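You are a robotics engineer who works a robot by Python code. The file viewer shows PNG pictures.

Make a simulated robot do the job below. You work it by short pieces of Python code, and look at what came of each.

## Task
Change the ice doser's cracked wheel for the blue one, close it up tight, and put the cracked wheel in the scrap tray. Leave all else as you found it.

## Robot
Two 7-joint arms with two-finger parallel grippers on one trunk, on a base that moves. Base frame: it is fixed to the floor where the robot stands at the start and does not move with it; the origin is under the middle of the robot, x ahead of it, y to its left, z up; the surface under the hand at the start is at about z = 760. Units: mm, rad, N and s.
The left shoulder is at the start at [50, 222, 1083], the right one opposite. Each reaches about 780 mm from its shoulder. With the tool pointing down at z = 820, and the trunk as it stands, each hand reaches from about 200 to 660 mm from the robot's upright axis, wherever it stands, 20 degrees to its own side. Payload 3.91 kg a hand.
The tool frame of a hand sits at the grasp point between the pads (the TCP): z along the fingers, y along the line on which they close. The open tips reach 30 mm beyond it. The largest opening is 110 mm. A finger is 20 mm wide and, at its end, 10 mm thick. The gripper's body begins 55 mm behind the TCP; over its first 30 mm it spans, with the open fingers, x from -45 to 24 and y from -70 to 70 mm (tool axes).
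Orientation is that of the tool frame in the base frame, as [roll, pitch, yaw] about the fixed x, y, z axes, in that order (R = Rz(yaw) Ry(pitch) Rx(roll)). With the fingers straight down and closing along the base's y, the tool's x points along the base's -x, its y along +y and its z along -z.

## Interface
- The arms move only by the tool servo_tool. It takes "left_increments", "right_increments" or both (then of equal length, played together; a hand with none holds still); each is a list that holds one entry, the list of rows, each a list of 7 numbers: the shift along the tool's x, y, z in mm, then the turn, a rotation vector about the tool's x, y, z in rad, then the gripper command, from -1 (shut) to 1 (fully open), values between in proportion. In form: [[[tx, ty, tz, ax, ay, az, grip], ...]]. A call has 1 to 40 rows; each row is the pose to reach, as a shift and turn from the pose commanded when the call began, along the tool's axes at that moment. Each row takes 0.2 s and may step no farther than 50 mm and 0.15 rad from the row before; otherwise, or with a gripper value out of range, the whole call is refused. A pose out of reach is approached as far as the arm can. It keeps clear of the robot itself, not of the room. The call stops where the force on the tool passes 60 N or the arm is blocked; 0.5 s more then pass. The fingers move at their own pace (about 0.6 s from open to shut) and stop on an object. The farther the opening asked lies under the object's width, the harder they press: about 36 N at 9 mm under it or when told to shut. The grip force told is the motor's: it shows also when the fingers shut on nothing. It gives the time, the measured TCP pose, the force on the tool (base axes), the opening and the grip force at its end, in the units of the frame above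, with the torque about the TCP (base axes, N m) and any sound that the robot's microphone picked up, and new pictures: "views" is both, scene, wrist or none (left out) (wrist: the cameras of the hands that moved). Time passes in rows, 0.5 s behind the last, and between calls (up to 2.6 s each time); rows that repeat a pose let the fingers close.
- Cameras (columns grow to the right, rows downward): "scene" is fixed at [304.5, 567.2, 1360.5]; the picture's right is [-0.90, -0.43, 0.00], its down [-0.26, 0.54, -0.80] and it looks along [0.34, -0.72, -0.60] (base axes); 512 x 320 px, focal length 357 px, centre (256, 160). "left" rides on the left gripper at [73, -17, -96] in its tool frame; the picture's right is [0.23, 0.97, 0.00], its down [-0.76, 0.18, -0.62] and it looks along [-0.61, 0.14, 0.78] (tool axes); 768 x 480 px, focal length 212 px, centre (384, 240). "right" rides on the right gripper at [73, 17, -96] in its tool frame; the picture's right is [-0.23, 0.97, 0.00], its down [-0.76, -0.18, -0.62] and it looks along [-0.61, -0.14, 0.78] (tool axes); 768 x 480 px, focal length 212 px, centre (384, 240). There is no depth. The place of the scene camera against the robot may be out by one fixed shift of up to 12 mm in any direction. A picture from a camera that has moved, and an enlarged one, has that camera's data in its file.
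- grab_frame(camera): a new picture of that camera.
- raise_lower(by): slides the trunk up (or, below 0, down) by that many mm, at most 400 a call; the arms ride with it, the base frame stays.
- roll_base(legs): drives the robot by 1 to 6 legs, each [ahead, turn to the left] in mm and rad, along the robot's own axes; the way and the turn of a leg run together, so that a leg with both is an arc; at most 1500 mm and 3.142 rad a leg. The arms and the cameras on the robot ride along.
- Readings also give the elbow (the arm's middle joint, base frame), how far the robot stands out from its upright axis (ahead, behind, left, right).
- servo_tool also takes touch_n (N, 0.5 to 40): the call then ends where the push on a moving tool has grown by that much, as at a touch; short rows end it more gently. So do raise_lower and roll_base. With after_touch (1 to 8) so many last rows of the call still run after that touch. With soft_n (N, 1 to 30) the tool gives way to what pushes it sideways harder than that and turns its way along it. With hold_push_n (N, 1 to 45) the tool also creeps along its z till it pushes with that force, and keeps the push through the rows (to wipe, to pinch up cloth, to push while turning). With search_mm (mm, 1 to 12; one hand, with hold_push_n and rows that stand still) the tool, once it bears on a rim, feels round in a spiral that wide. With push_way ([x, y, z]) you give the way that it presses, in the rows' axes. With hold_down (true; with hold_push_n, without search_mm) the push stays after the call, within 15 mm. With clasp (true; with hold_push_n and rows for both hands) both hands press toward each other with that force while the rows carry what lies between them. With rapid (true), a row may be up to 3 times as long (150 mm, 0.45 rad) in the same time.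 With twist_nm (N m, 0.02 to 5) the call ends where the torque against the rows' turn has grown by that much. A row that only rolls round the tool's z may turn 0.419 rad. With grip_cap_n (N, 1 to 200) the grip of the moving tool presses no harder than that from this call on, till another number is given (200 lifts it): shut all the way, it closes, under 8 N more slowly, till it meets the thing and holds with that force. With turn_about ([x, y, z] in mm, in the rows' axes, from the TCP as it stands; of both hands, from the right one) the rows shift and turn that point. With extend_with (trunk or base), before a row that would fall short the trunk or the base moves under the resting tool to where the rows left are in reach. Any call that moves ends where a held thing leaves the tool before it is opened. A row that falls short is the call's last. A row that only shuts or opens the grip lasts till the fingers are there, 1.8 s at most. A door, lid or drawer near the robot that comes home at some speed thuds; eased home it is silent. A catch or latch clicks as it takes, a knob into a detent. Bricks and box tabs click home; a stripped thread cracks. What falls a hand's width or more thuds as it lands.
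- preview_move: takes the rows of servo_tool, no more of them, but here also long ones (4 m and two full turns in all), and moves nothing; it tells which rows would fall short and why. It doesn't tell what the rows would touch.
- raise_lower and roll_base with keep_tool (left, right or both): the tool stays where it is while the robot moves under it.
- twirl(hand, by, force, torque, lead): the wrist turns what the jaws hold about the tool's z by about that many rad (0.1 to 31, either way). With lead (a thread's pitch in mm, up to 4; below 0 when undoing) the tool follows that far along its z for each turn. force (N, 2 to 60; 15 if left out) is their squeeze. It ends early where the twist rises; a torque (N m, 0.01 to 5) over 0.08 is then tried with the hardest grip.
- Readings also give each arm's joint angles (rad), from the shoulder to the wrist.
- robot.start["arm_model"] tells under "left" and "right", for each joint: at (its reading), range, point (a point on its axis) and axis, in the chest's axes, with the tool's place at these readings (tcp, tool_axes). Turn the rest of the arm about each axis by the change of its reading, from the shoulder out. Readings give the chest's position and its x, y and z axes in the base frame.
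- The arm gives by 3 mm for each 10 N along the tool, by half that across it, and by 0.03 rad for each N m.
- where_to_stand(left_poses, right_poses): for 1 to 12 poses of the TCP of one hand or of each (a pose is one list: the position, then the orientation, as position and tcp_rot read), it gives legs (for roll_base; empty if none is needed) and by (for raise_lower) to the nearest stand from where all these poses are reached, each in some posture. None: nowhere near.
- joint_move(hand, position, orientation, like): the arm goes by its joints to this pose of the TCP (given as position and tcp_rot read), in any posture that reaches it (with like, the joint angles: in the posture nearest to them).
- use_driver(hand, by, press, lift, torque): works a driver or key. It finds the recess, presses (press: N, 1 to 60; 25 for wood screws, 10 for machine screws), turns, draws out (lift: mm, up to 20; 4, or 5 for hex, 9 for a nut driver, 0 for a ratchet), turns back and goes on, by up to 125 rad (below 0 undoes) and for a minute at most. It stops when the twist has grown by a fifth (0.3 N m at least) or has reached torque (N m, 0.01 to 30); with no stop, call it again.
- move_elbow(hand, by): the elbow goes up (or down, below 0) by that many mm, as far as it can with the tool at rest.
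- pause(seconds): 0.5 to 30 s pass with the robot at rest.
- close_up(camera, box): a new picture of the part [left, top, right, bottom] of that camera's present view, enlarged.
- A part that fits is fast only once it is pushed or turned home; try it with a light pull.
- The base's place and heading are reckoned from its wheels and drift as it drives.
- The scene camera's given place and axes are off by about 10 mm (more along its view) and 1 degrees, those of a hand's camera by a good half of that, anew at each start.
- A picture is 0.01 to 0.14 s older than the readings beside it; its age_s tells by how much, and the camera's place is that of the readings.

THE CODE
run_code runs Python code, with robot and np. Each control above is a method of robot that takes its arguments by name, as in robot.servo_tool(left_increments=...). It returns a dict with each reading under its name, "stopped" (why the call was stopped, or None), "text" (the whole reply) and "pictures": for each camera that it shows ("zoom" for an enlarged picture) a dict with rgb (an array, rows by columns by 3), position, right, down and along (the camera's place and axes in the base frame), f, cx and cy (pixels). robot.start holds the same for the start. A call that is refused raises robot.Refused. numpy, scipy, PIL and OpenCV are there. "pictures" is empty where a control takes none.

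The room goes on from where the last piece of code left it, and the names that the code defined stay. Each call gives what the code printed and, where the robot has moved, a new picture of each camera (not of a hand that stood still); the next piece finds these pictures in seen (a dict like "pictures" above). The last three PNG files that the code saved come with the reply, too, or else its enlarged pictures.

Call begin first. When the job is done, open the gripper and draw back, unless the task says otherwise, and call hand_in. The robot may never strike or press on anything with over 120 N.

Request:
begin()

```text
The code runs in /workdir/runs/start0.
time_s: 0.0
left_position: [408.0, 223.2, 986.0]
left_tcp_rot: [-3.141, 0.0, 3.142]
left_force: [0.5, 0.3, 0.0]
left_torque: [0.02, 0.0, -0.04]
left_gripper_width: 109.8
left_gripper_force: 0.0
left_joint angles: [1.756, 0.937, -1.48, 1.911, -1.384, 1.758, -2.143]
left_elbow: [237.6, 445.3, 1118.2]
right_position: [450.1, -119.5, 1019.3]
right_tcp_rot: [3.141, 0.0, -3.141]
right_force: [0.4, -0.1, -0.2]
right_torque: [-0.03, -0.04, -0.02]
right_gripper_width: 110.0
right_gripper_force: 0.1
right_joint angles: [1.698, 0.536, -1.33, 1.625, -1.44, 1.869, -2.019]
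right_elbow: [312.5, -356.8, 1119.4]
trunk travel left (down, up): [-325.0, 157.0]
robot x, y, heading: [-1.2, -1.6, 0.003]
stands out: [496.0, 293.0, 514.0, 425.0]
chest position: [-1.0, -0.2, 1082.8]
chest axes: [[1.0, 0.0, 0.0], [0.0, 1.0, 0.0], [0.0, 0.0, 1.0]]
at 0 s; pictures: scene, right, left
```

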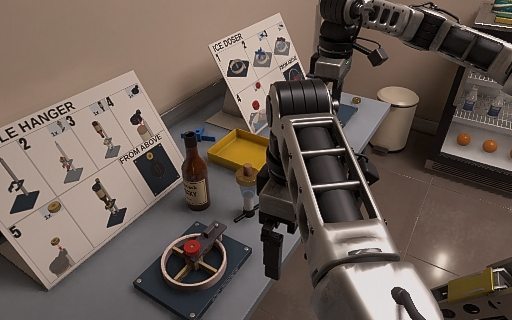

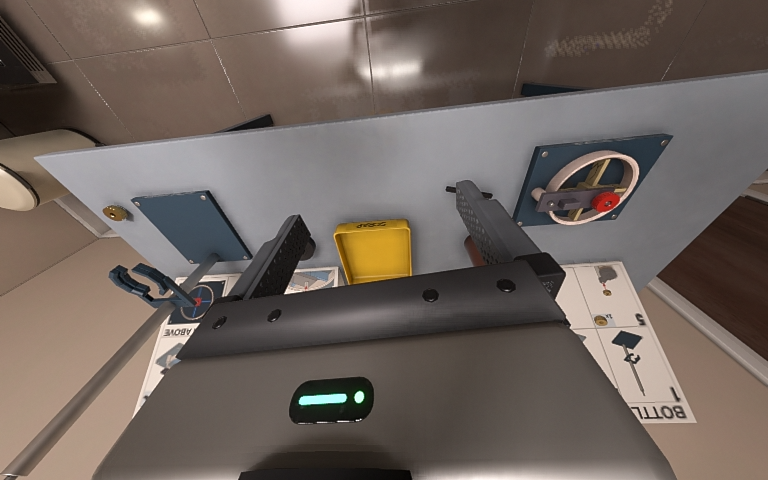

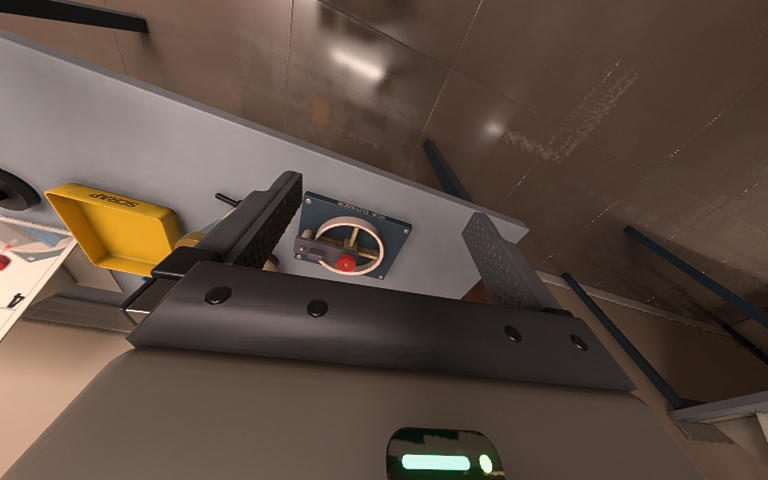

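```python
from PIL import Image
import json
print({k:(v if k not in('pictures',) else list(v.keys())) for k,v in robot.start.items() if k!='text'})
def save(p,name):
    Image.fromarray(np.asarray(p['rgb']).astype('uint8')).save(name)
def zoom(cam,box,name):
    r=robot.close_up(camera=cam,box=box)
    p=r['pictures']['zoom']; save(p,name); return p
z1=zoom('scene',[200,20,330,140],'z1.png')
z2=zoom('scene',[120,200,270,320],'z2.png')
z3=zoom('scene',[160,110,300,230],'z3.png')
print({k:v for k,v in z1.items() if k!='rgb'}, z1['rgb'].shape)
```

```text
{'stopped': None, 'time_s': 0.0, 'left_position': [408.0, 223.2, 986.0], 'left_tcp_rot': [-3.141, 0.0, 3.142], 'left_force': [0.5, 0.3, 0.0], 'left_torque': [0.02, 0.0, -0.04], 'left_gripper_width': 109.8, 'left_gripper_force': 0.0, 'left_joint angles': [1.756, 0.937, -1.48, 1.911, -1.384, 1.758, -2.143], 'left_elbow': [237.6, 445.3, 1118.2], 'right_position': [450.1, -119.5, 1019.3], 'right_tcp_rot': [3.141, 0.0, -3.141], 'right_force': [0.4, -0.1, -0.2], 'right_torque': [-0.03, -0.04, -0.02], 'right_gripper_width': 110.0, 'right_gripper_force': 0.1, 'right_joint angles': [1.698, 0.536, -1.33, 1.625, -1.44, 1.869, -2.019], 'right_elbow': [312.5, -356.8, 1119.4], 'trunk travel left (down, up)': [-325.0, 157.0], 'robot x, y, heading': [-1.2, -1.6, 0.003], 'stands out': [496.0, 293.0, 514.0, 425.0], 'chest position': [-1.0, -0.2, 1082.8], 'chest axes': [[1.0, 0.0, 0.0], [0.0, 1.0, 0.0], [0.0, 0.0, 1.0]], 'pictures': ['scene', 'right', 'left'], 'arm_model': {'left': {'at': [1.75632, 0.93759, -1.48039, 1.91183, -1.38422, 1.75807, -2.14414], 'range': [[-1.15192, 2.96706], [-0.40143, 2.56563], [-2.56563, 2.56563], [0.03491, 2.51327], [-2.86234, 2.86234], [-2.00713, 2.00713], [-3.00197, 3.00197]], 'point': [[50.0, 157.8, 0.0], [50.0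, 222.2, 0.0], [101.9, 294.2, 9.7], [238.5, 450.4, 37.2], [303.8, 385.6, 58.1], [408.3, 224.0, 94.6], [408.3, 224.0, 39.6]], 'axis': [[0.0, -1.0, 0.0], [-0.1844, 0.0, 0.9829], [-0.5815, -0.8062, -0.1091], [0.2552, -0.0534, -0.9654], [-0.5334, 0.825, -0.1867], [0.8398, 0.5429, -0.0001], [-0.0002, 0.0005, 1.0]], 'slides': [False, False, False, False, False, False, False], 'tcp': [408.3, 223.9, -95.4], 'tool_axes': [[-1.0, -0.0006, -0.0002], [-0.0006, 1.0, -0.0005], [0.0002, -0.0005, -1.0]]}, 'right': {'at': [1.69786, 0.53599, -1.32942, 1.62455, -1.4399, 1.86872, -2.01935], 'range': [[-1.15192, 2.96706], [-0.40143, 2.56563], [-2.56563, 2.56563], [0.03491, 2.51327], [-2.86234, 2.86234], [-2.00713, 2.00713], [-3.00197, 3.00197]], 'point': [[50.0, -157.8, 0.0], [50.0, -222.2, 0.0], [126.1, -267.8, 9.7], [313.0, -357.5, 38.4], [368.8, -287.5, 68.0], [450.1, -118.8, 125.5], [450.1, -118.8, 70.5]], 'axis': [[0.0, -1.0, 0.0], [0.1267, 0.0, -0.9919], [0.8529, -0.5107, 0.1089], [-0.2441, -0.2056, 0.9477], [0.4152, 0.861, 0.2937], [-0.9008, 0.4343, 0.0], [0.0001, 0.0002, -1.0]], 'slides': [False, False, False, False, False, False, False], 'tcp': [450.2, -118.8, -64.5], 'tool_axes': [[-1.0, 0.0007, -0.0001], [0.0007, 1.0, 0.0002], [0.0001, 0.0002, -1.0]]}}}
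{'position': array([ 304.5,  567.2, 1360.5]), 'right': array([-0.9042, -0.427 ,  0.    ]), 'down': array([-0.2564,  0.543 , -0.7996]), 'along': array([ 0.3415, -0.723 , -0.6005]), 'f': 951.4, 'cx': 232.0, 'cy': 373.3, 'age_s': 0.05} (320, 512, 3)
at 0 s; pictures: z1.png, z2.png, z3.png
```

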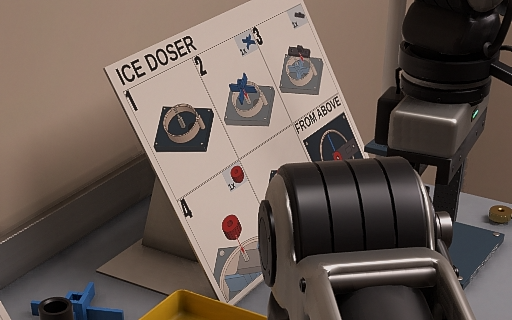

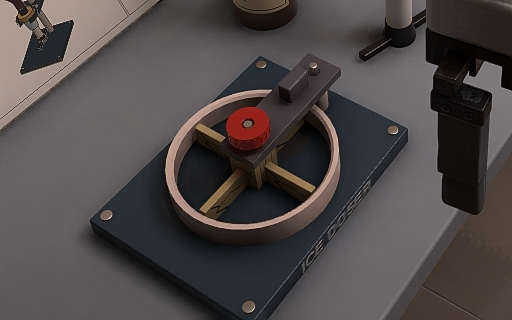

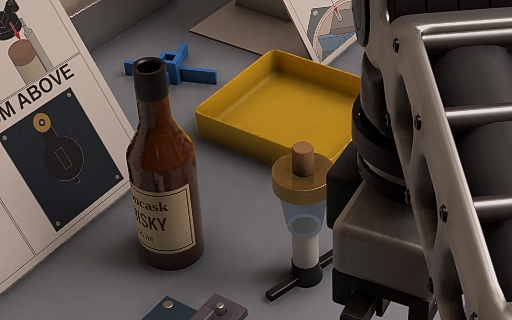

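```python
from scipy.spatial.transform import Rotation as Rot
def ray(p,u,v):
    d=np.array(p['along'])+np.array(p['right'])*(u-p['cx'])/p['f']+np.array(p['down'])*(v-p['cy'])/p['f']
    return np.array(p['position']),d/np.linalg.norm(d)
def onz(p,u,v,z):
    o,d=ray(p,u,v); return o+d*(z-o[2])/d[2]
def proj(p,X):
    d=np.array(X,float)-np.array(p['position'])
    w=d@np.array(p['along'])
    return np.array([p['cx']+p['f']*(d@np.array(p['right']))/w,p['cy']+p['f']*(d@np.array(p['down']))/w])
def tri(obs):
    A=np.zeros((3,3));b=np.zeros(3);rs=[]
    for p,u,v in obs:
        o,d=ray(p,u,v);M=np.eye(3)-np.outer(d,d);A+=M;b+=M@o;rs.append((o,M))
    X=np.linalg.solve(A,b)
    return X,[round(float(np.linalg.norm(M@(X-o))),1) for o,M in rs]
P0=robot.start['pictures']
print(tri([(z2,249,124),(P0['right'],606,201),(P0['left'],346,264)]))
print('blue',onz(z3,172,70,770),'tray',onz(z3,275,50,790),onz(z3,197,108,790))
print('bottle',onz(z3,172,250,760), onz(z3,305,280,760))
za=zoom('scene',[170,215,240,275],'z1.png')
zb=zoom('scene',[170,115,230,155],'z2.png')
zc=zoom('right',[500,120,690,240],'z3.png')
```

```text
(array([614.75764847, 205.40167242, 808.74370574]), [4.4, 2.2, 3.1])
blue [ 848.55626234 -177.61443785  770.        ] tray [ 747.30778822 -237.17819003  790.        ] [ 767.660277   -102.40265463  790.        ]
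bottle [696.25816539  62.10541731 760.        ] [571.03350834  44.3820075  760.        ]
at 0 s; pictures: z1.png, z2.png, z3.png
```

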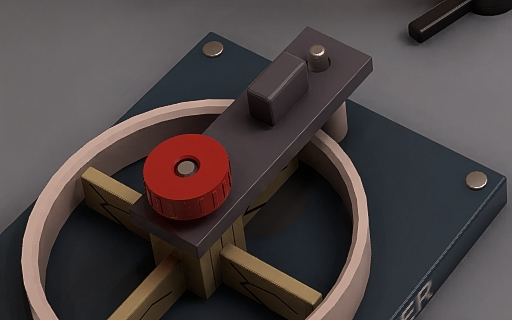

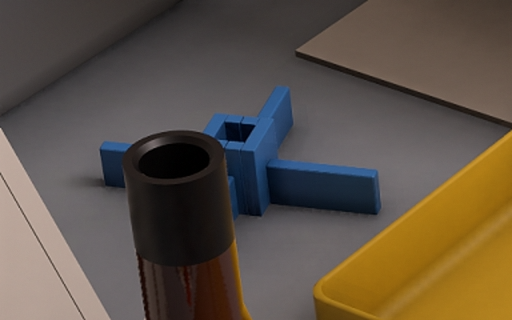

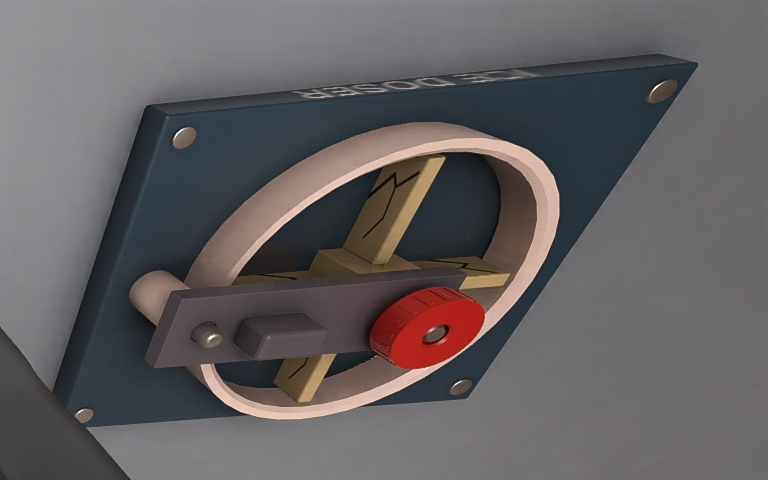

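```python
S=P0['scene']
for n,(u,v) in dict(edge1=(285,262),edge2=(243,320),corner=(391,104),backl=(0,255),boardL_bl=(47,290),boardL_br=(185,182),boardI_bl=(256,135),hanger=(340,115),nut2=(357,101),dA=(134,283),dB=(187,321),dC=(252,249),dD=(197,221)).items():
    print(n,onz(S,u,v,762).round(0))
R0=P0['right']
for n,(u,v) in dict(edgeA=(35,157),edgeB=(768,72),hangerA=(132,197),hangerB=(208,191),hangerC=(251,259),nut=(116,213),trayA=(335,225),trayB=(409,220)).items():
    print(n,onz(R0,u,v,762).round(0))
last={'left':robot.start,'right':robot.start}
ST=dict(robot.start)
def upd(r):
    for k,v in r.items():
        if k not in('pictures','text'): ST[k]=v
    return r
def pose(h):
    return np.array(ST[h+'_position'],float),Rot.from_euler('xyz',ST[h+'_tcp_rot']).as_matrix()
def Rdown(yaw=0.,pitch=0.):
    # yaw about base z; pitch>0 tips the fingers forward
    return Rot.from_euler('z',yaw).as_matrix()@Rot.from_euler('y',-pitch).as_matrix()@np.diag([-1.,1,-1])
GR={'left':1.0,'right':1.0}
def rows_to(h,p,R=None,g=None,step=40,astep=0.12,extra=0,frm=None):
    p0,R0=pose(h) if frm is None else frm
    if R is None:R=R0
    if g is None:g=GR[h]
    d=R0.T@(np.array(p,float)-p0); rv=Rot.from_matrix(R0.T@R).as_rotvec()
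    n=int(max(1,np.ceil(np.linalg.norm(d)/step),np.ceil(np.linalg.norm(rv)/astep)))
    rows=[[*map(float,d*k/n),*map(float,rv*k/n),float(g)] for k in range(1,n+1)]
    return rows+[rows[-1]]*extra
def brief(r,h):
    print(h,'pos',r[h+'_position'],'rot',r[h+'_tcp_rot'],'F',r[h+'_force'],'T',r[h+'_torque'],'w',r[h+'_gripper_width'],'gf',r[h+'_gripper_force'],'stop',r['stopped'],'t',r['time_s'], [ (k,r[k]) for k in r if 'sound' in k])
def mv(h,p,R=None,g=None,step=40,astep=0.12,extra=0,quiet=False,**kw):
    rows=rows_to(h,p,R,g,step,astep,extra)
    if g is not None:GR[h]=g
    r=upd(robot.servo_tool(**{h+'_increments':[rows]},**kw))
    if not quiet:brief(r,h)
    return r
def prev(h,p,R=None):
    r=robot.preview_move(**{h+'_increments':[rows_to(h,p,R)]}); print(r['text']); return r
prev('right',[520,-170,1020],Rdown(-0.6,0.6))
prev('left',[400,380,1000],Rdown(0,0))
```

```text
edge1 [445. 132. 762.]
edge2 [466. 278. 762.]
corner [ 354. -655.  762.]
backl [983. 367. 762.]
boardL_bl [826. 383. 762.]
boardL_br [770.  10. 762.]
boardI_bl [ 700. -269.  762.]
hanger [ 497. -501.  762.]
nut2 [ 468. -626.  762.]
dA [689. 301. 762.]
dB [554. 321. 762.]
dC [520. 131. 762.]
dD [668. 113. 762.]
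edgeA [ 353. -679.  762.]
edgeB [492. 384. 762.]
hangerA [ 447. -594.  762.]
hangerB [ 468. -450.  762.]
hangerC [ 635. -477.  762.]
nut [ 467. -656.  762.]
trayA [ 590. -255.  762.]
trayB [ 612. -108.  762.]
every row is in reach
every row is in reach
at 0 s; pictures: scene
```

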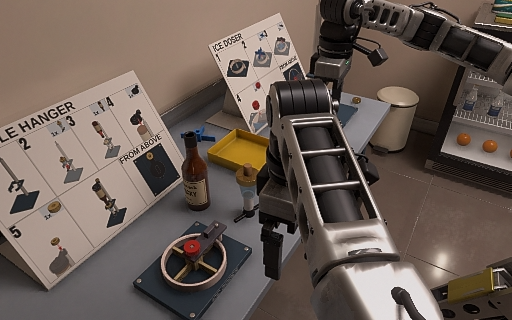

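```python
r=mv('right',[500,-190,1030],Rdown(-0.6,0.7),views='both')
```

```text
right pos [499.7, -189.0, 1029.1] rot [-3.14, 0.7, 2.538] F [-0.2, -0.2, -0.2] T [0.02, 0.01, -0.02] w 110.0 gf 0.0 stop None t 2.0 []
at 2 s; pictures: scene, right
```

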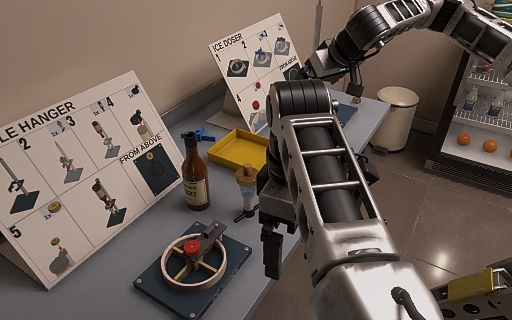

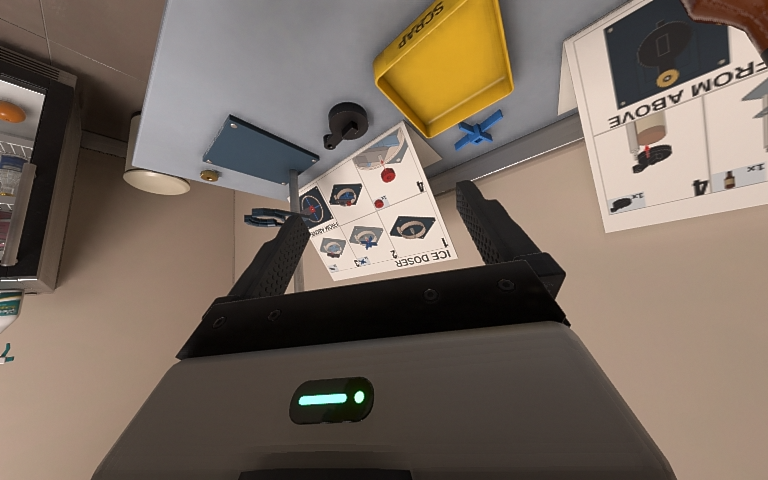

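```python
P1=dict(seen)
def zoomr(cam,box,name):
    r=robot.close_up(camera=cam,box=box)
    p=r['pictures']['zoom']; Image.fromarray(np.asarray(p['rgb']).astype('uint8')[::-1,::-1]).save(name); return p
a=zoomr('right',[315,195,465,285],'z1.png')
b=zoomr('right',[290,125,430,235],'z2.png')
zb1=zoom('right',[435,95,531,155],'z3.png')
```

```text
at 2 s; pictures: z1.png, z2.png, z3.png
```

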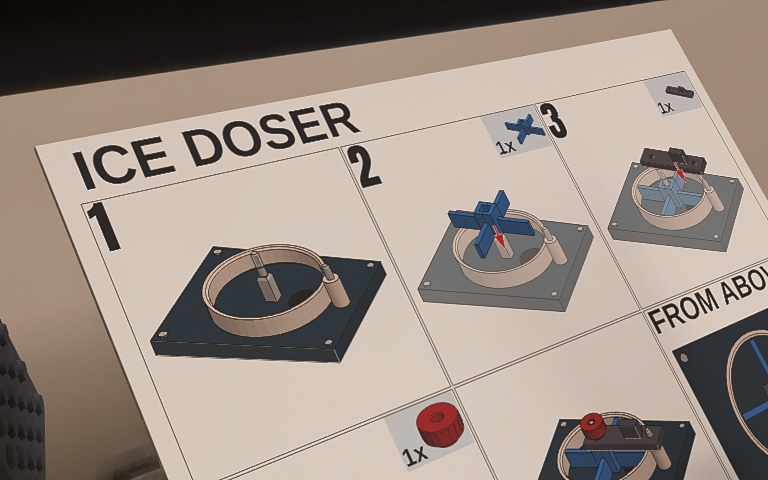

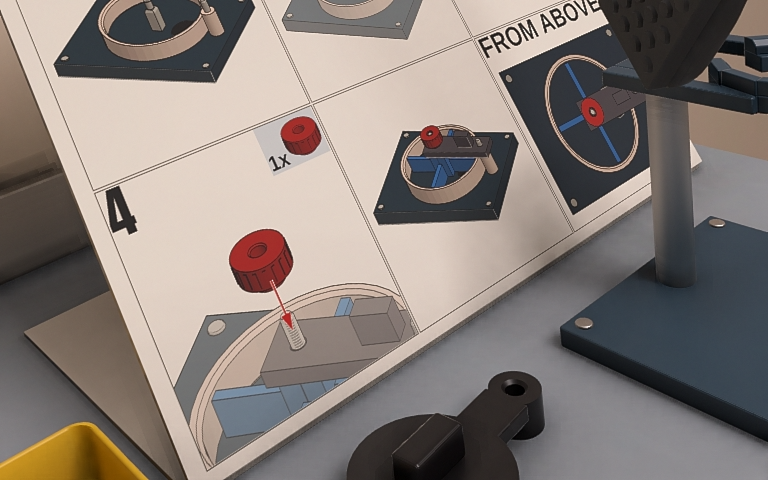

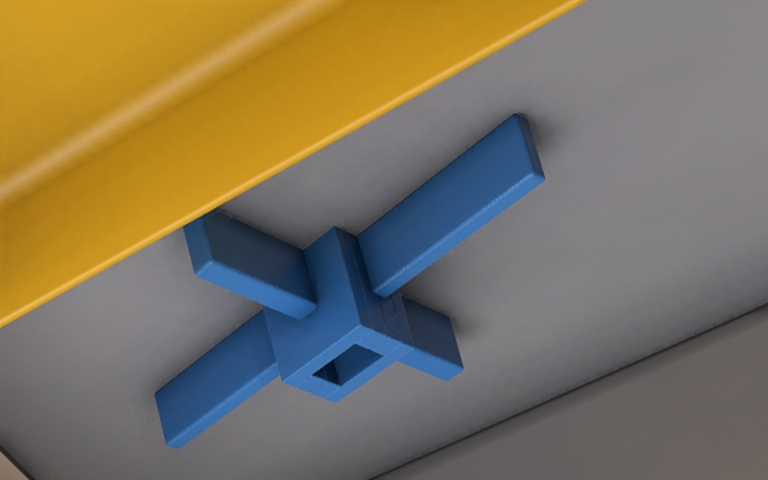

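```python
print('blue hub top',tri([(zb,238,131),(zb1,348,364)]))
r=mv('right',[420,-150,1030],Rdown(0,-0.55),views='wrist')
P2=dict(r['pictures'])
def eul(R): return list(map(float,Rot.from_matrix(R).as_euler('xyz')))
print(robot.where_to_stand(right_poses=[[848,-178,790]+eul(Rdown(0)),[848,-178,900]+eul(Rdown(0))])['text'])
print(robot.where_to_stand(left_poses=[[615,205,790]+eul(Rdown(0)),[615,205,900]+eul(Rdown(0))])['text'])
```

```text
blue hub top (array([ 879.15971701, -216.0055481 ,  769.53738701]), [10.7, 10.7])
right pos [418.7, -149.6, 1031.5] rot [3.135, -0.554, -3.133] F [0.5, -0.4, 0.3] T [-0.01, -0.01, -0.01] w 110.0 gf 0.2 stop None t 4.8 []
legs: [[225.0, 0.0], [0.0, 0.524]]
by: 0.0
legs: [[150.0, 0.0]]
by: 0.0
at 5 s; pictures: scene, right
```

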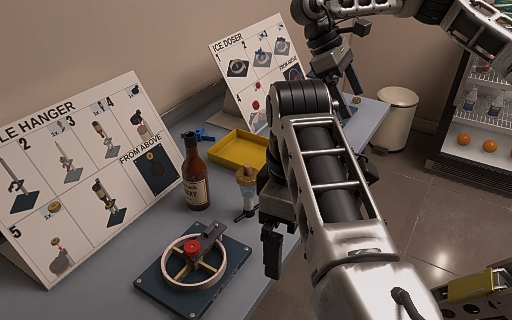

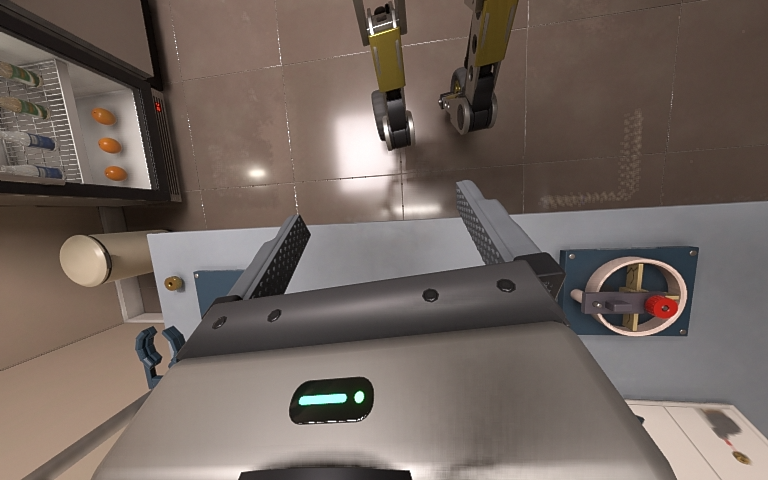

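```python
r=mv('right',[380,-150,1020],Rdown(0,-1.1),views='wrist')
P3=dict(r['pictures'])
print(r['text'])
```

```text
right pos [388.8, -150.5, 1021.9] rot [-3.138, -0.963, 3.137] F [0.3, -0.6, -0.2] T [0.03, 0.0, -0.02] w 110.0 gf 0.1 stop None t 6.1 []
time_s: 6.1
left_position: [408.0, 222.9, 985.9]
left_tcp_rot: [-3.141, 0.0, 3.142]
left_force: [0.1, 0.3, -1.2]
left_torque: [0.0, 0.0, -0.02]
left_gripper_width: 109.8
left_gripper_force: 0.0
left_joint angles: [1.754, 0.939, -1.482, 1.913, -1.386, 1.756, -2.143]
left_elbow: [240.9, 448.6, 1122.9]
right_position: [388.8, -150.5, 1021.9]
right_tcp_rot: [-3.138, -0.963, 3.137]
right_force: [0.3, -0.6, -0.2]
right_torque: [0.03, 0.0, -0.02]
right_gripper_width: 110.0
right_gripper_force: 0.1
right_joint angles: [2.152, 0.206, -2.538, 1.222, -0.204, 2.009, -2.616]
right_elbow: [302.3, -270.2, 1231.0]
right hand out of reach, approached as far as the arm can: row 5 (row 5: joint 3, 6 at its end (1 is at the shoulder); short by 9.0 mm and 0.14 rad)
right joints allow a turn about the tool's z of: [5.585, -0.349]
trunk travel left (down, up): [-325.0, 157.0]
robot x, y, heading: [-1.2, -1.6, 0.003]
stands out: [600.0, 293.0, 514.0, 343.0]
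chest position: [-0.2, -0.3, 1083.8]
chest axes: [[1.0, -0.0001, -0.0001], [0.0001, 1.0, 0.0002], [0.0001, -0.0002, 1.0]]
at 6 s; pictures: scene, right
```

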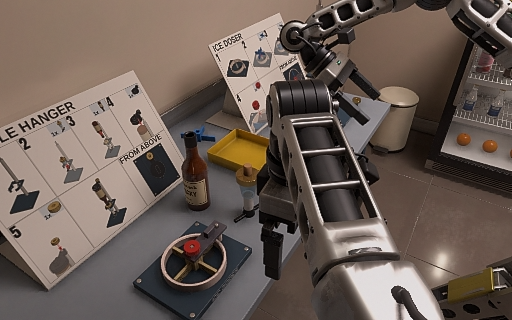

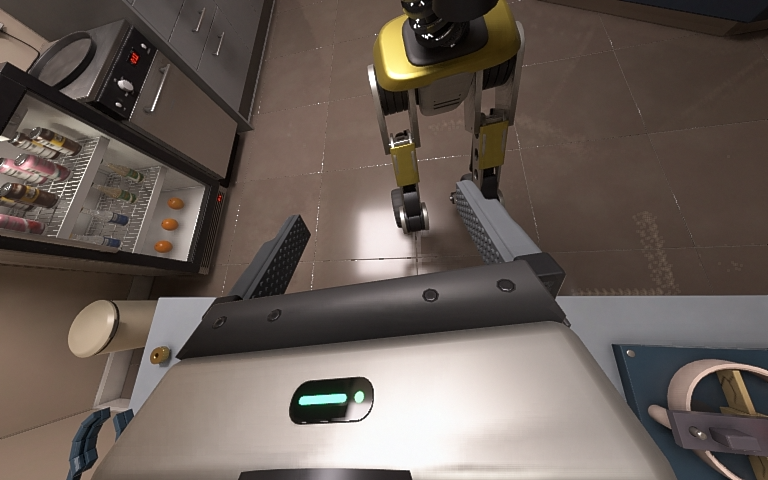

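```python
p=P3['right']
for z in (700,750,800,850):
    print(z,onz(p,385,88,z).round(),onz(p,515,55,z).round(),onz(p,445,80,z).round())
print('edge',onz(p,200,297,760).round(),onz(p,760,294,760).round())
print('wheel',tri([(P3['right'],412,218),(P2['right'],399,135)]))
print('thigh',tri([(P3['right'],403,147),(P2['right'],384,32)]))
r=mv('right',[400,-170,1030],Rdown(0,0),views='none')
```

```text
700 [-138. -138.  700.] [-122.  192.  700.] [-106.   17.  700.]
750 [ -74. -137.  750.] [-59. 155. 750.] [-45.  -0. 750.]
800 [  -9. -137.  800.] [  3. 118. 800.] [ 16. -17. 800.]
850 [  56. -136.  850.] [ 66.  80. 850.] [ 77. -35. 850.]
edge [ 356. -590.  760.] [476. 295. 760.]
wheel (array([ 264.10791162, -129.05360735,  733.73347024]), [2.3, 2.3])
thigh (array([  26.47252729, -119.38756604,  654.27504211]), [0.0, 0.0])
right pos [401.7, -169.8, 1029.6] rot [3.138, 0.002, 3.141] F [1.2, -0.7, 0.0] T [0.01, 0.01, 0.0] w 110.0 gf 0.2 stop None t 8.4 []
at 8 s; pictures: scene, right
```

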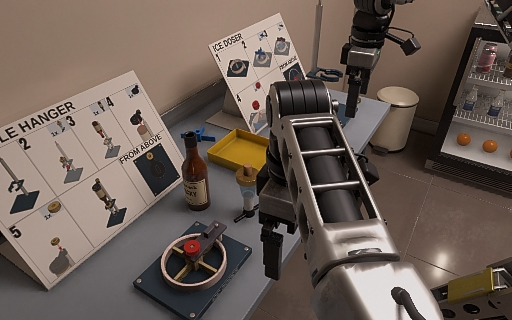

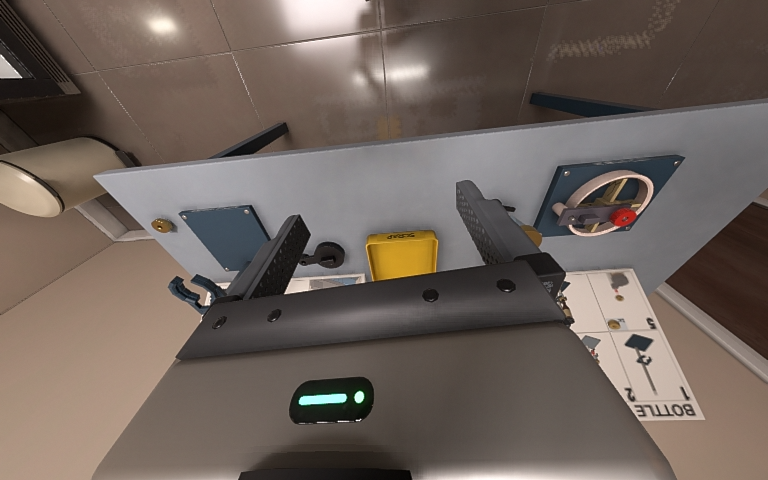

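```python
P4=dict(seen)
S=P4['scene']
print('rod base',onz(b,768-674,480-280,772).round())
o,d=ray(S,319,10); 
X=onz(b,768-674,480-280,772)
t=((X[:2]-o[:2])@d[:2])/(d[:2]@d[:2]); print('rod near top',(o+t*d).round())
def height(p,u,v,xy):
    o,d=ray(p,u,v); t=((np.array(xy)-o[:2])@d[:2])/(d[:2]@d[:2]); return (o+t*d).round()
print('bottle top',height(z3,149,65,[696,62]),'pourer top',height(z3,303,147,[571,44]))
print('blue',onz(zb1,348,364,795).round(),onz(zb,238,131,795).round(),onz(zb1,348,364,785).round(),onz(zb,238,131,785).round())
print('board I corners', onz(P1['right'],403,121,762).round(), tri([(P1['right'],457,257),(S,209,43)]),tri([(P1['right'],332,280),(S,279,13)]))
print('board H', onz(P1['right'],563,43,762).round(),tri([(P1['right'],607,232),(S,133,70)]))
print('black part',onz(P1['right'],347,120,775).round(), onz(P4['right'],330,255,775).round())
print('tray',[onz(P1['right'],u,v,790).round() for u,v in [(376,83),(427,137),(513,92)]], [onz(P4['right'],u,v,790).round() for u,v in [(366,243),(437,237)]])
print(robot.where_to_stand(right_poses=[[860,-195,790]+eul(Rdown(0)),[860,-195,900]+eul(Rdown(0)),[615,205,790]+eul(Rdown(0.8)),[615,205,900]+eul(Rdown(0.8))],left_poses=[[615,205,790]+eul(Rdown(0)),[615,205,900]+eul(Rdown(0))])['text'])
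```

```text
rod base [ 610. -542.  772.]
rod near top [ 617. -540. 1075.]
bottle top [695.  61. 958.] pourer top [571.  44. 906.]
blue [ 856. -213.  795.] [ 842. -168.  795.] [ 873. -217.  785.] [ 851. -181.  785.]
board I corners [ 715. -295.  762.] (array([ 872.05350476, -317.76695908, 1013.86377724]), [7.3, 7.3]) (array([ 814.80149881, -734.5560811 , 1007.50659401]), [11.8, 11.8])
board H [792. -61. 762.] (array([ 945.93992629,  -73.54941902, 1014.78011347]), [11.2, 11.2])
black part [ 619. -344.  775.] [ 615. -344.  775.]
tray [array([ 601., -256.,  790.]), array([ 758., -276.,  790.]), array([ 786., -131.,  790.])] [array([ 589., -252.,  790.]), array([ 607., -109.,  790.])]
legs: [[225.0, 0.0], [0.0, 0.524]]
by: 0.0
at 8 s; pictures: scene
```

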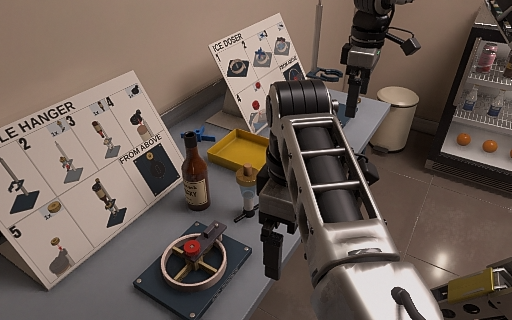

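```python
r=mv('right',[370,-190,1040],Rdown(0,0),views='none')
print(r['right_elbow'])
r=upd(robot.roll_base(legs=[[225,0],[0,0.25]]))
print(r['text'])
```

```text
right pos [368.8, -189.4, 1036.9] rot [3.138, 0.002, 3.141] F [1.4, 1.0, -0.1] T [-0.02, 0.01, -0.02] w 110.0 gf 0.1 stop None t 9.0 []
[192.6, -418.4, 1254.6]
time_s: 11.6
left_position: [568.2, 318.2, 988.5]
left_tcp_rot: [3.142, 0.0, -2.891]
left_force: [-0.6, -0.6, 0.4]
left_torque: [-0.01, 0.0, 0.01]
left_gripper_width: 109.8
left_gripper_force: 0.0
left_joint angles: [1.756, 0.937, -1.48, 1.913, -1.384, 1.758, -2.142]
left_elbow: [348.1, 497.7, 1119.3]
right_position: [631.2, -91.6, 1037.2]
right_tcp_rot: [-3.134, 0.001, -2.893]
right_force: [-0.4, -0.1, -1.1]
right_torque: [-0.01, 0.0, 0.05]
right_gripper_width: 110.0
right_gripper_force: 0.0
right_joint angles: [2.492, 0.771, -2.18, 2.0, -0.969, 1.438, -2.155]
right_elbow: [520.6, -357.9, 1257.6]
trunk travel left (down, up): [-325.0, 157.0]
robot x, y, heading: [227.8, 1.1, 0.252]
stands out: [455.0, 293.0, 513.0, 489.0]
chest position: [228.0, 0.4, 1083.0]
chest axes: [[0.9688, 0.248, -0.0001], [-0.248, 0.9688, 0.0003], [0.0001, -0.0003, 1.0]]
at 12 s; pictures: scene, right, left
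```

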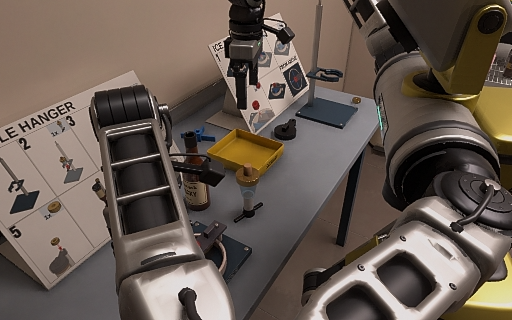

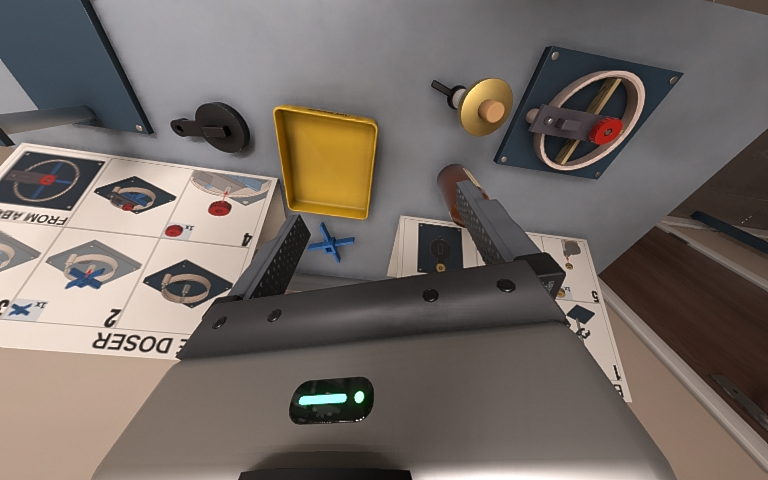

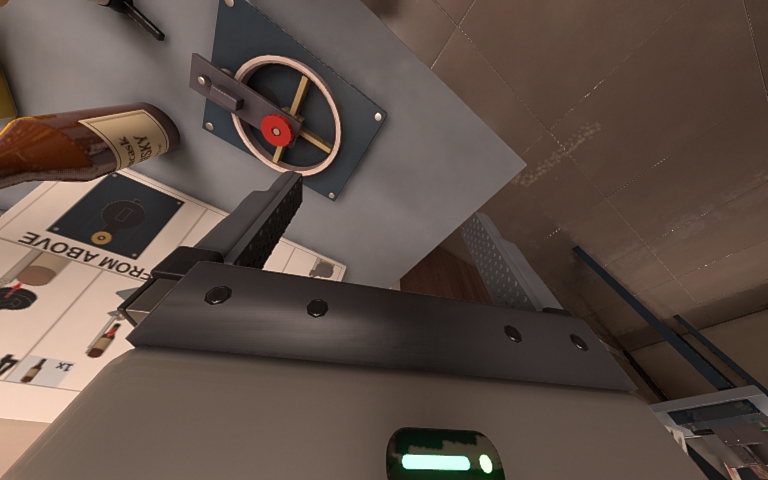

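```python
P5=dict(seen)
L1=zoom('left',[170,0,410,200],'z1.png')
R1=zoom('right',[480,35,700,190],'z2.png')
B2=zoom('right',[285,210,381,270],'z3.png')
```

```text
at 12 s; pictures: z1.png, z2.png, z3.png
```

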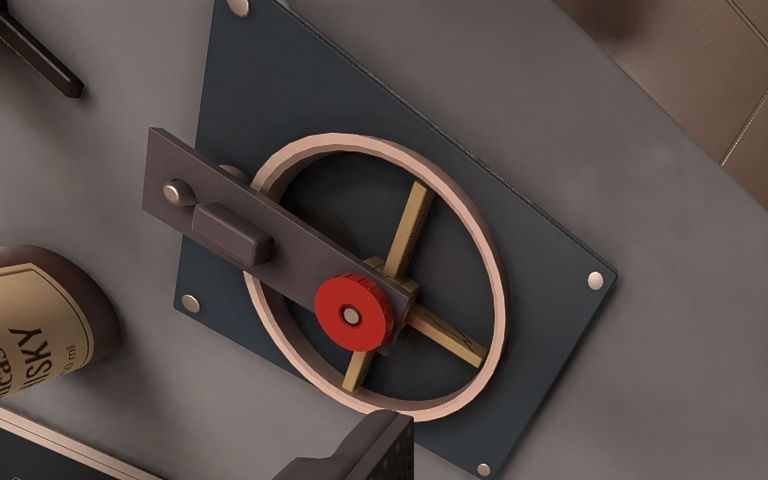

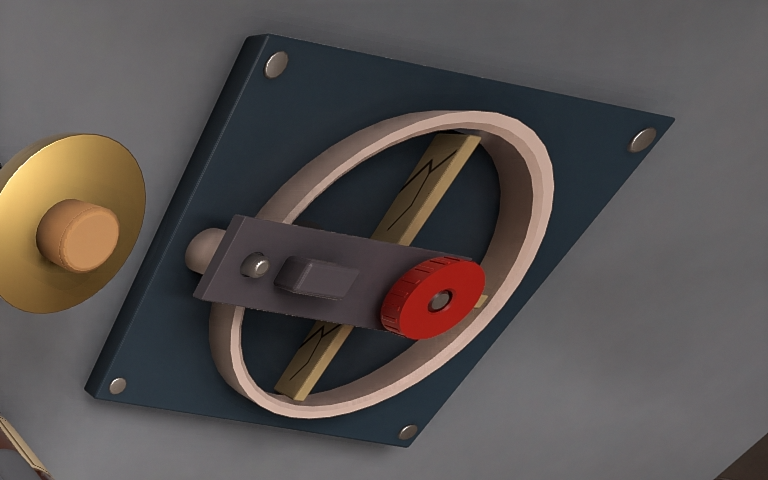

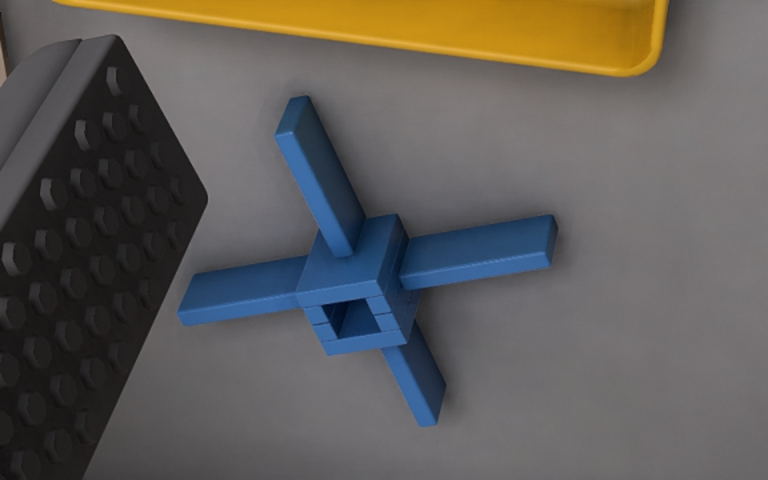

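```python
import cv2
F={}
for n,(a_,b_) in dict(s1=((238,6),(276,64)),s2=((595,281),(643,140)),s3=((484,469.5),(408,432)),s4=((191,303.5),(118,386)),stud=((351,316.5),(440,300)),pin=((171,192),(261,267))).items():
    X,e=tri([(L1,*a_),(R1,*b_)]);F[n]=X;print(n,X.round(1),e)
print(tri([(B2,351,319),(zb1,348,364)]))
for k in ('left','right'):
    p,R=pose(k);c=P5[k]
    print(k,(R.T@(c['position']-p)).round(2),(R.T@c['right']).round(4),(R.T@c['down']).round(4),(R.T@c['along']).round(4),c['f'],c['cx'],c['cy'])
print(L1['f'],L1['cx'],L1['cy'])
r=mv('left',[600,215,930],Rdown(0),views='wrist')
```

```text
s1 [530.2 123.5 770.7] [6.6, 6.6]
s2 [551.9 299.8 767.2] [6.7, 6.7]
s3 [687.1 282.5 765.5] [4.9, 4.9]
s4 [662.9 105.9 771. ] [5.4, 5.4]
stud [608.7 201.8 821.2] [5.2, 5.2]
pin [597.8 123.6 814.9] [6.2, 6.2]
(array([ 857.56095413, -210.20666079,  793.31282852]), [3.4, 3.4])
left [ 74.64 -15.41 -94.39] [0.2265 0.974  0.0014] [-0.7613  0.178  -0.6235] [-0.6075  0.1401  0.7818] 211.8 384.0 240.0
right [ 72.9   15.74 -95.5 ] [-0.2264  0.974  -0.0025] [-0.7625 -0.1786 -0.622 ] [-0.6063 -0.1389  0.783 ] 211.8 384.0 240.0
508.4 609.6 576.0
left pos [598.6, 216.0, 929.4] rot [-3.139, -0.002, -3.138] F [-0.4, 0.8, -0.4] T [-0.01, -0.02, 0.0] w 109.8 gf 0.0 stop None t 12.9 []
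at 13 s; pictures: scene, left
```

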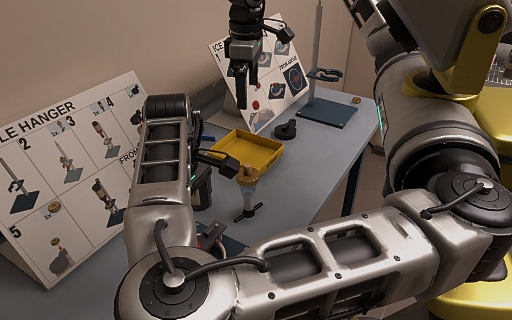

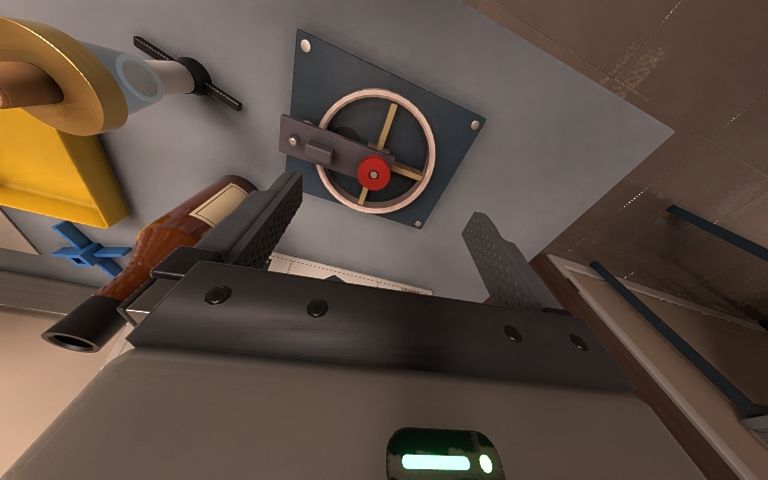

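```python
import time
def cz(cam,uv,w=128):
    h=w*480/768 if cam!='scene' else w*320/512
    W,H=(768,480) if cam!='scene' else (512,320)
    l=int(round(min(max(uv[0]-w/2,0),W-w)));t=int(round(min(max(uv[1]-h/2,0),H-h)))
    r=robot.close_up(camera=cam,box=[l,t,l+int(w),t+int(h)])
    return r['pictures']['zoom'],r
t0=time.time()
f=robot.grab_frame(camera='left'); print(f.keys()); cur=f['pictures']['left']
tiles=[]
for n in F:
    uv=proj(cur,F[n]); p,r=cz('left',uv); q=proj(p,F[n])
    print(n,uv.round(1),q.round(1),p['position'],p['age_s'])
    im=np.asarray(p['rgb']).astype('uint8'); 
    x,y=int(q[0]),int(q[1]); pad=np.pad(im,((128,128),(128,128),(0,0)))
    tiles.append(pad[y:y+256,x:x+256])
print(time.time()-t0, r.keys())
Image.fromarray(np.vstack([np.hstack(tiles[:3]),np.hstack(tiles[3:])])).save('z1.png')
```

```text
dict_keys(['stopped', 'text', 'taken', 'pictures'])
s1 [300.   52.9] [383.8 239.1] [ 525.6  200.7 1025. ] 0.045
s2 [466.8 128.4] [383.1 242.1] [ 525.6  200.7 1025. ] 0.045
s3 [412.9 224.1] [383.5 240.5] [ 525.6  200.7 1025. ] 0.045
s4 [286.5 184.2] [381.  241.3] [ 525.6  200.7 1025. ] 0.045
stud [366.1 176.2] [384.3 241.2] [ 525.6  200.7 1025. ] 0.045
pin [285.9 143.7] [383.4 238.1] [ 525.6  200.7 1025. ] 0.045
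5.321027755737305 dict_keys(['stopped', 'text', '6.00 times; it has an f, cx and cy of its own', 'pictures'])
at 13 s; pictures: z1.png
```

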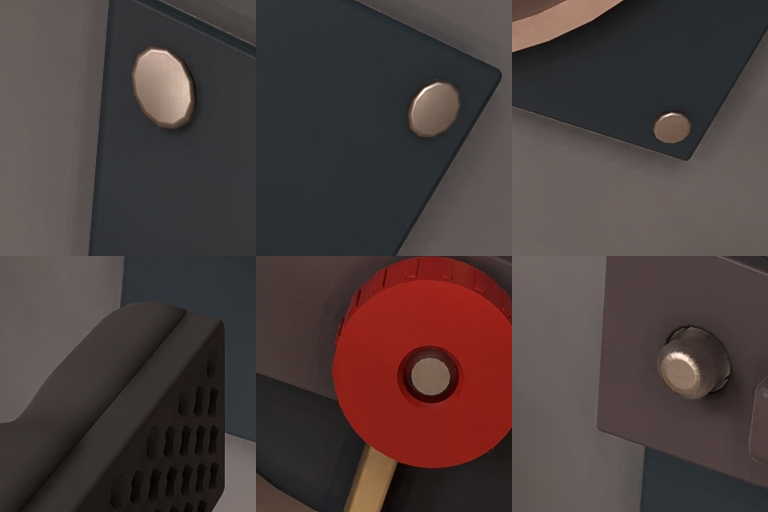

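```python
EXT0={'left':(np.array([73,-17,-96.]),np.array([[0.2265,0.974,0.0],[-0.7613,0.178,-0.6235],[-0.6075,0.1401,0.7818]])),
      'right':(np.array([73,17,-96.]),np.array([[-0.2265,0.974,0.0],[-0.7613,-0.178,-0.6235],[-0.6075,-0.1401,0.7818]]))}
VIEWS=[]
def collect(h,names,Fd=None,pj=None):
    Fd=Fd or F; pj=pj or (lambda p,X,h:proj(p,X))
    r=upd(robot.pause(seconds=1.0))
    cur=robot.grab_frame(camera=h)['pictures'][h]
    v={'h':h,'cur':cur,'pose':pose(h),'z':{}}
    for n in names:
        uv=pj(cur,Fd[n],h)
        if not(8<uv[0]<760 and 8<uv[1]<330):continue
        p,_=cz(h,uv); v['z'][n]=p
    VIEWS.append(v)
    p,R=v['pose']
    print(len(VIEWS)-1,h,p,(R.T@(cur['position']-p)).round(2),(R.T@cur['right']).round(4),(R.T@cur['down']).round(4),(R.T@cur['along']).round(4))
    return v
names=list(F)
collect('left',names)
for pos,yaw,pit in [((640,250,920),-0.6,0),((640,220,895),-1.3,0),((600,200,930),-2.0,0),((640,210,880),-0.3,0),((650,290,930),0.4,0),((600,220,900),0,0.45),((640,220,1000),0,0)]:
    r=mv('left',pos,Rdown(yaw,pit),views='none'); collect('left',names)
```

```text
0 left [598.7 216.2 929.3] [ 73.15 -15.38 -95.53] [ 0.2281  0.9736 -0.0012] [-0.7617  0.1776 -0.6232] [-0.6065  0.1431  0.7821]
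left pos [641.3, 249.1, 920.6] rot [-3.141, -0.003, 2.537] F [-0.4, 0.0, 1.0] T [-0.03, -0.01, 0.02] w 109.8 gf 0.2 stop None t 15.4 []
1 left [641.1 249.  920.8] [ 75.11 -16.73 -95.31] [0.2261 0.9741 0.0032] [-0.7612  0.1787 -0.6235] [-0.6079  0.1385  0.7819]
left pos [641.0, 247.5, 918.6] rot [3.14, -0.004, 2.449] F [1.3, 0.1, 0.7] T [-0.01, 0.01, 0.0] w 109.8 gf 0.1 stop None t 17.2 []
2 left [641.  247.2 918.7] [ 73.88 -18.74 -93.82] [ 0.2263  0.9741 -0.0017] [-0.7615  0.1758 -0.6239] [-0.6074  0.1426  0.7816]
left pos [641.0, 247.2, 918.7] rot [3.141, -0.004, 2.45] F [0.4, 0.9, 0.8] T [-0.02, -0.02, 0.02] w 109.8 gf 0.0 stop None t 18.5 []
3 left [641.  247.2 918.7] [ 73.88 -18.74 -93.82] [ 0.2264  0.974  -0.0017] [-0.7614  0.1759 -0.6239] [-0.6074  0.1426  0.7815]
left pos [641.0, 208.1, 877.7] rot [-3.14, 0.005, 2.844] F [0.3, 0.2, -0.6] T [-0.02, -0.02, -0.02] w 109.8 gf 0.0 stop None t 20.8 []
4 left [641.4 208.3 877.5] [ 75.08 -16.47 -96.34] [ 0.2284  0.9736 -0.0011] [-0.7614  0.1779 -0.6234] [-0.6068  0.1433  0.7818]
left pos [646.7, 290.9, 930.5] rot [-3.136, 0.005, -2.737] F [-1.0, 0.6, 0.0] T [0.03, -0.02, 0.0] w 109.8 gf 0.0 stop None t 23.5 []
5 left [646.8 290.6 930.3] [ 74.09 -15.84 -94.88] [ 0.2262  0.9741 -0.0015] [-0.7625  0.1761 -0.6226] [-0.6063  0.1419  0.7826]
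left pos [599.6, 219.9, 899.7] rot [3.139, 0.445, 3.14] F [-1.1, 0.2, 0.2] T [-0.03, 0.0, 0.01] w 109.8 gf 0.1 stop None t 26.2 []
6 left [599.6 220.1 899.9] [ 72.79 -16.42 -95.91] [ 2.272e-01  9.739e-01 -1.000e-04] [-0.7625  0.1779 -0.6219] [-0.6058  0.1414  0.783 ]
left pos [640.0, 219.4, 1001.7] rot [-3.14, -0.006, 3.139] F [0.6, -0.2, 1.1] T [0.01, -0.03, 0.0] w 109.8 gf 0.0 stop None t 28.6 []
7 left [ 640.   219.5 1001.2] [ 74.37 -15.89 -95.91] [ 0.2267  0.974  -0.001 ] [-0.7614  0.1765 -0.6237] [-0.6073  0.1422  0.7817]
at 30 s; pictures: scene, left, 106_zoom.png, 107_zoom.png, 108_zoom.png
```

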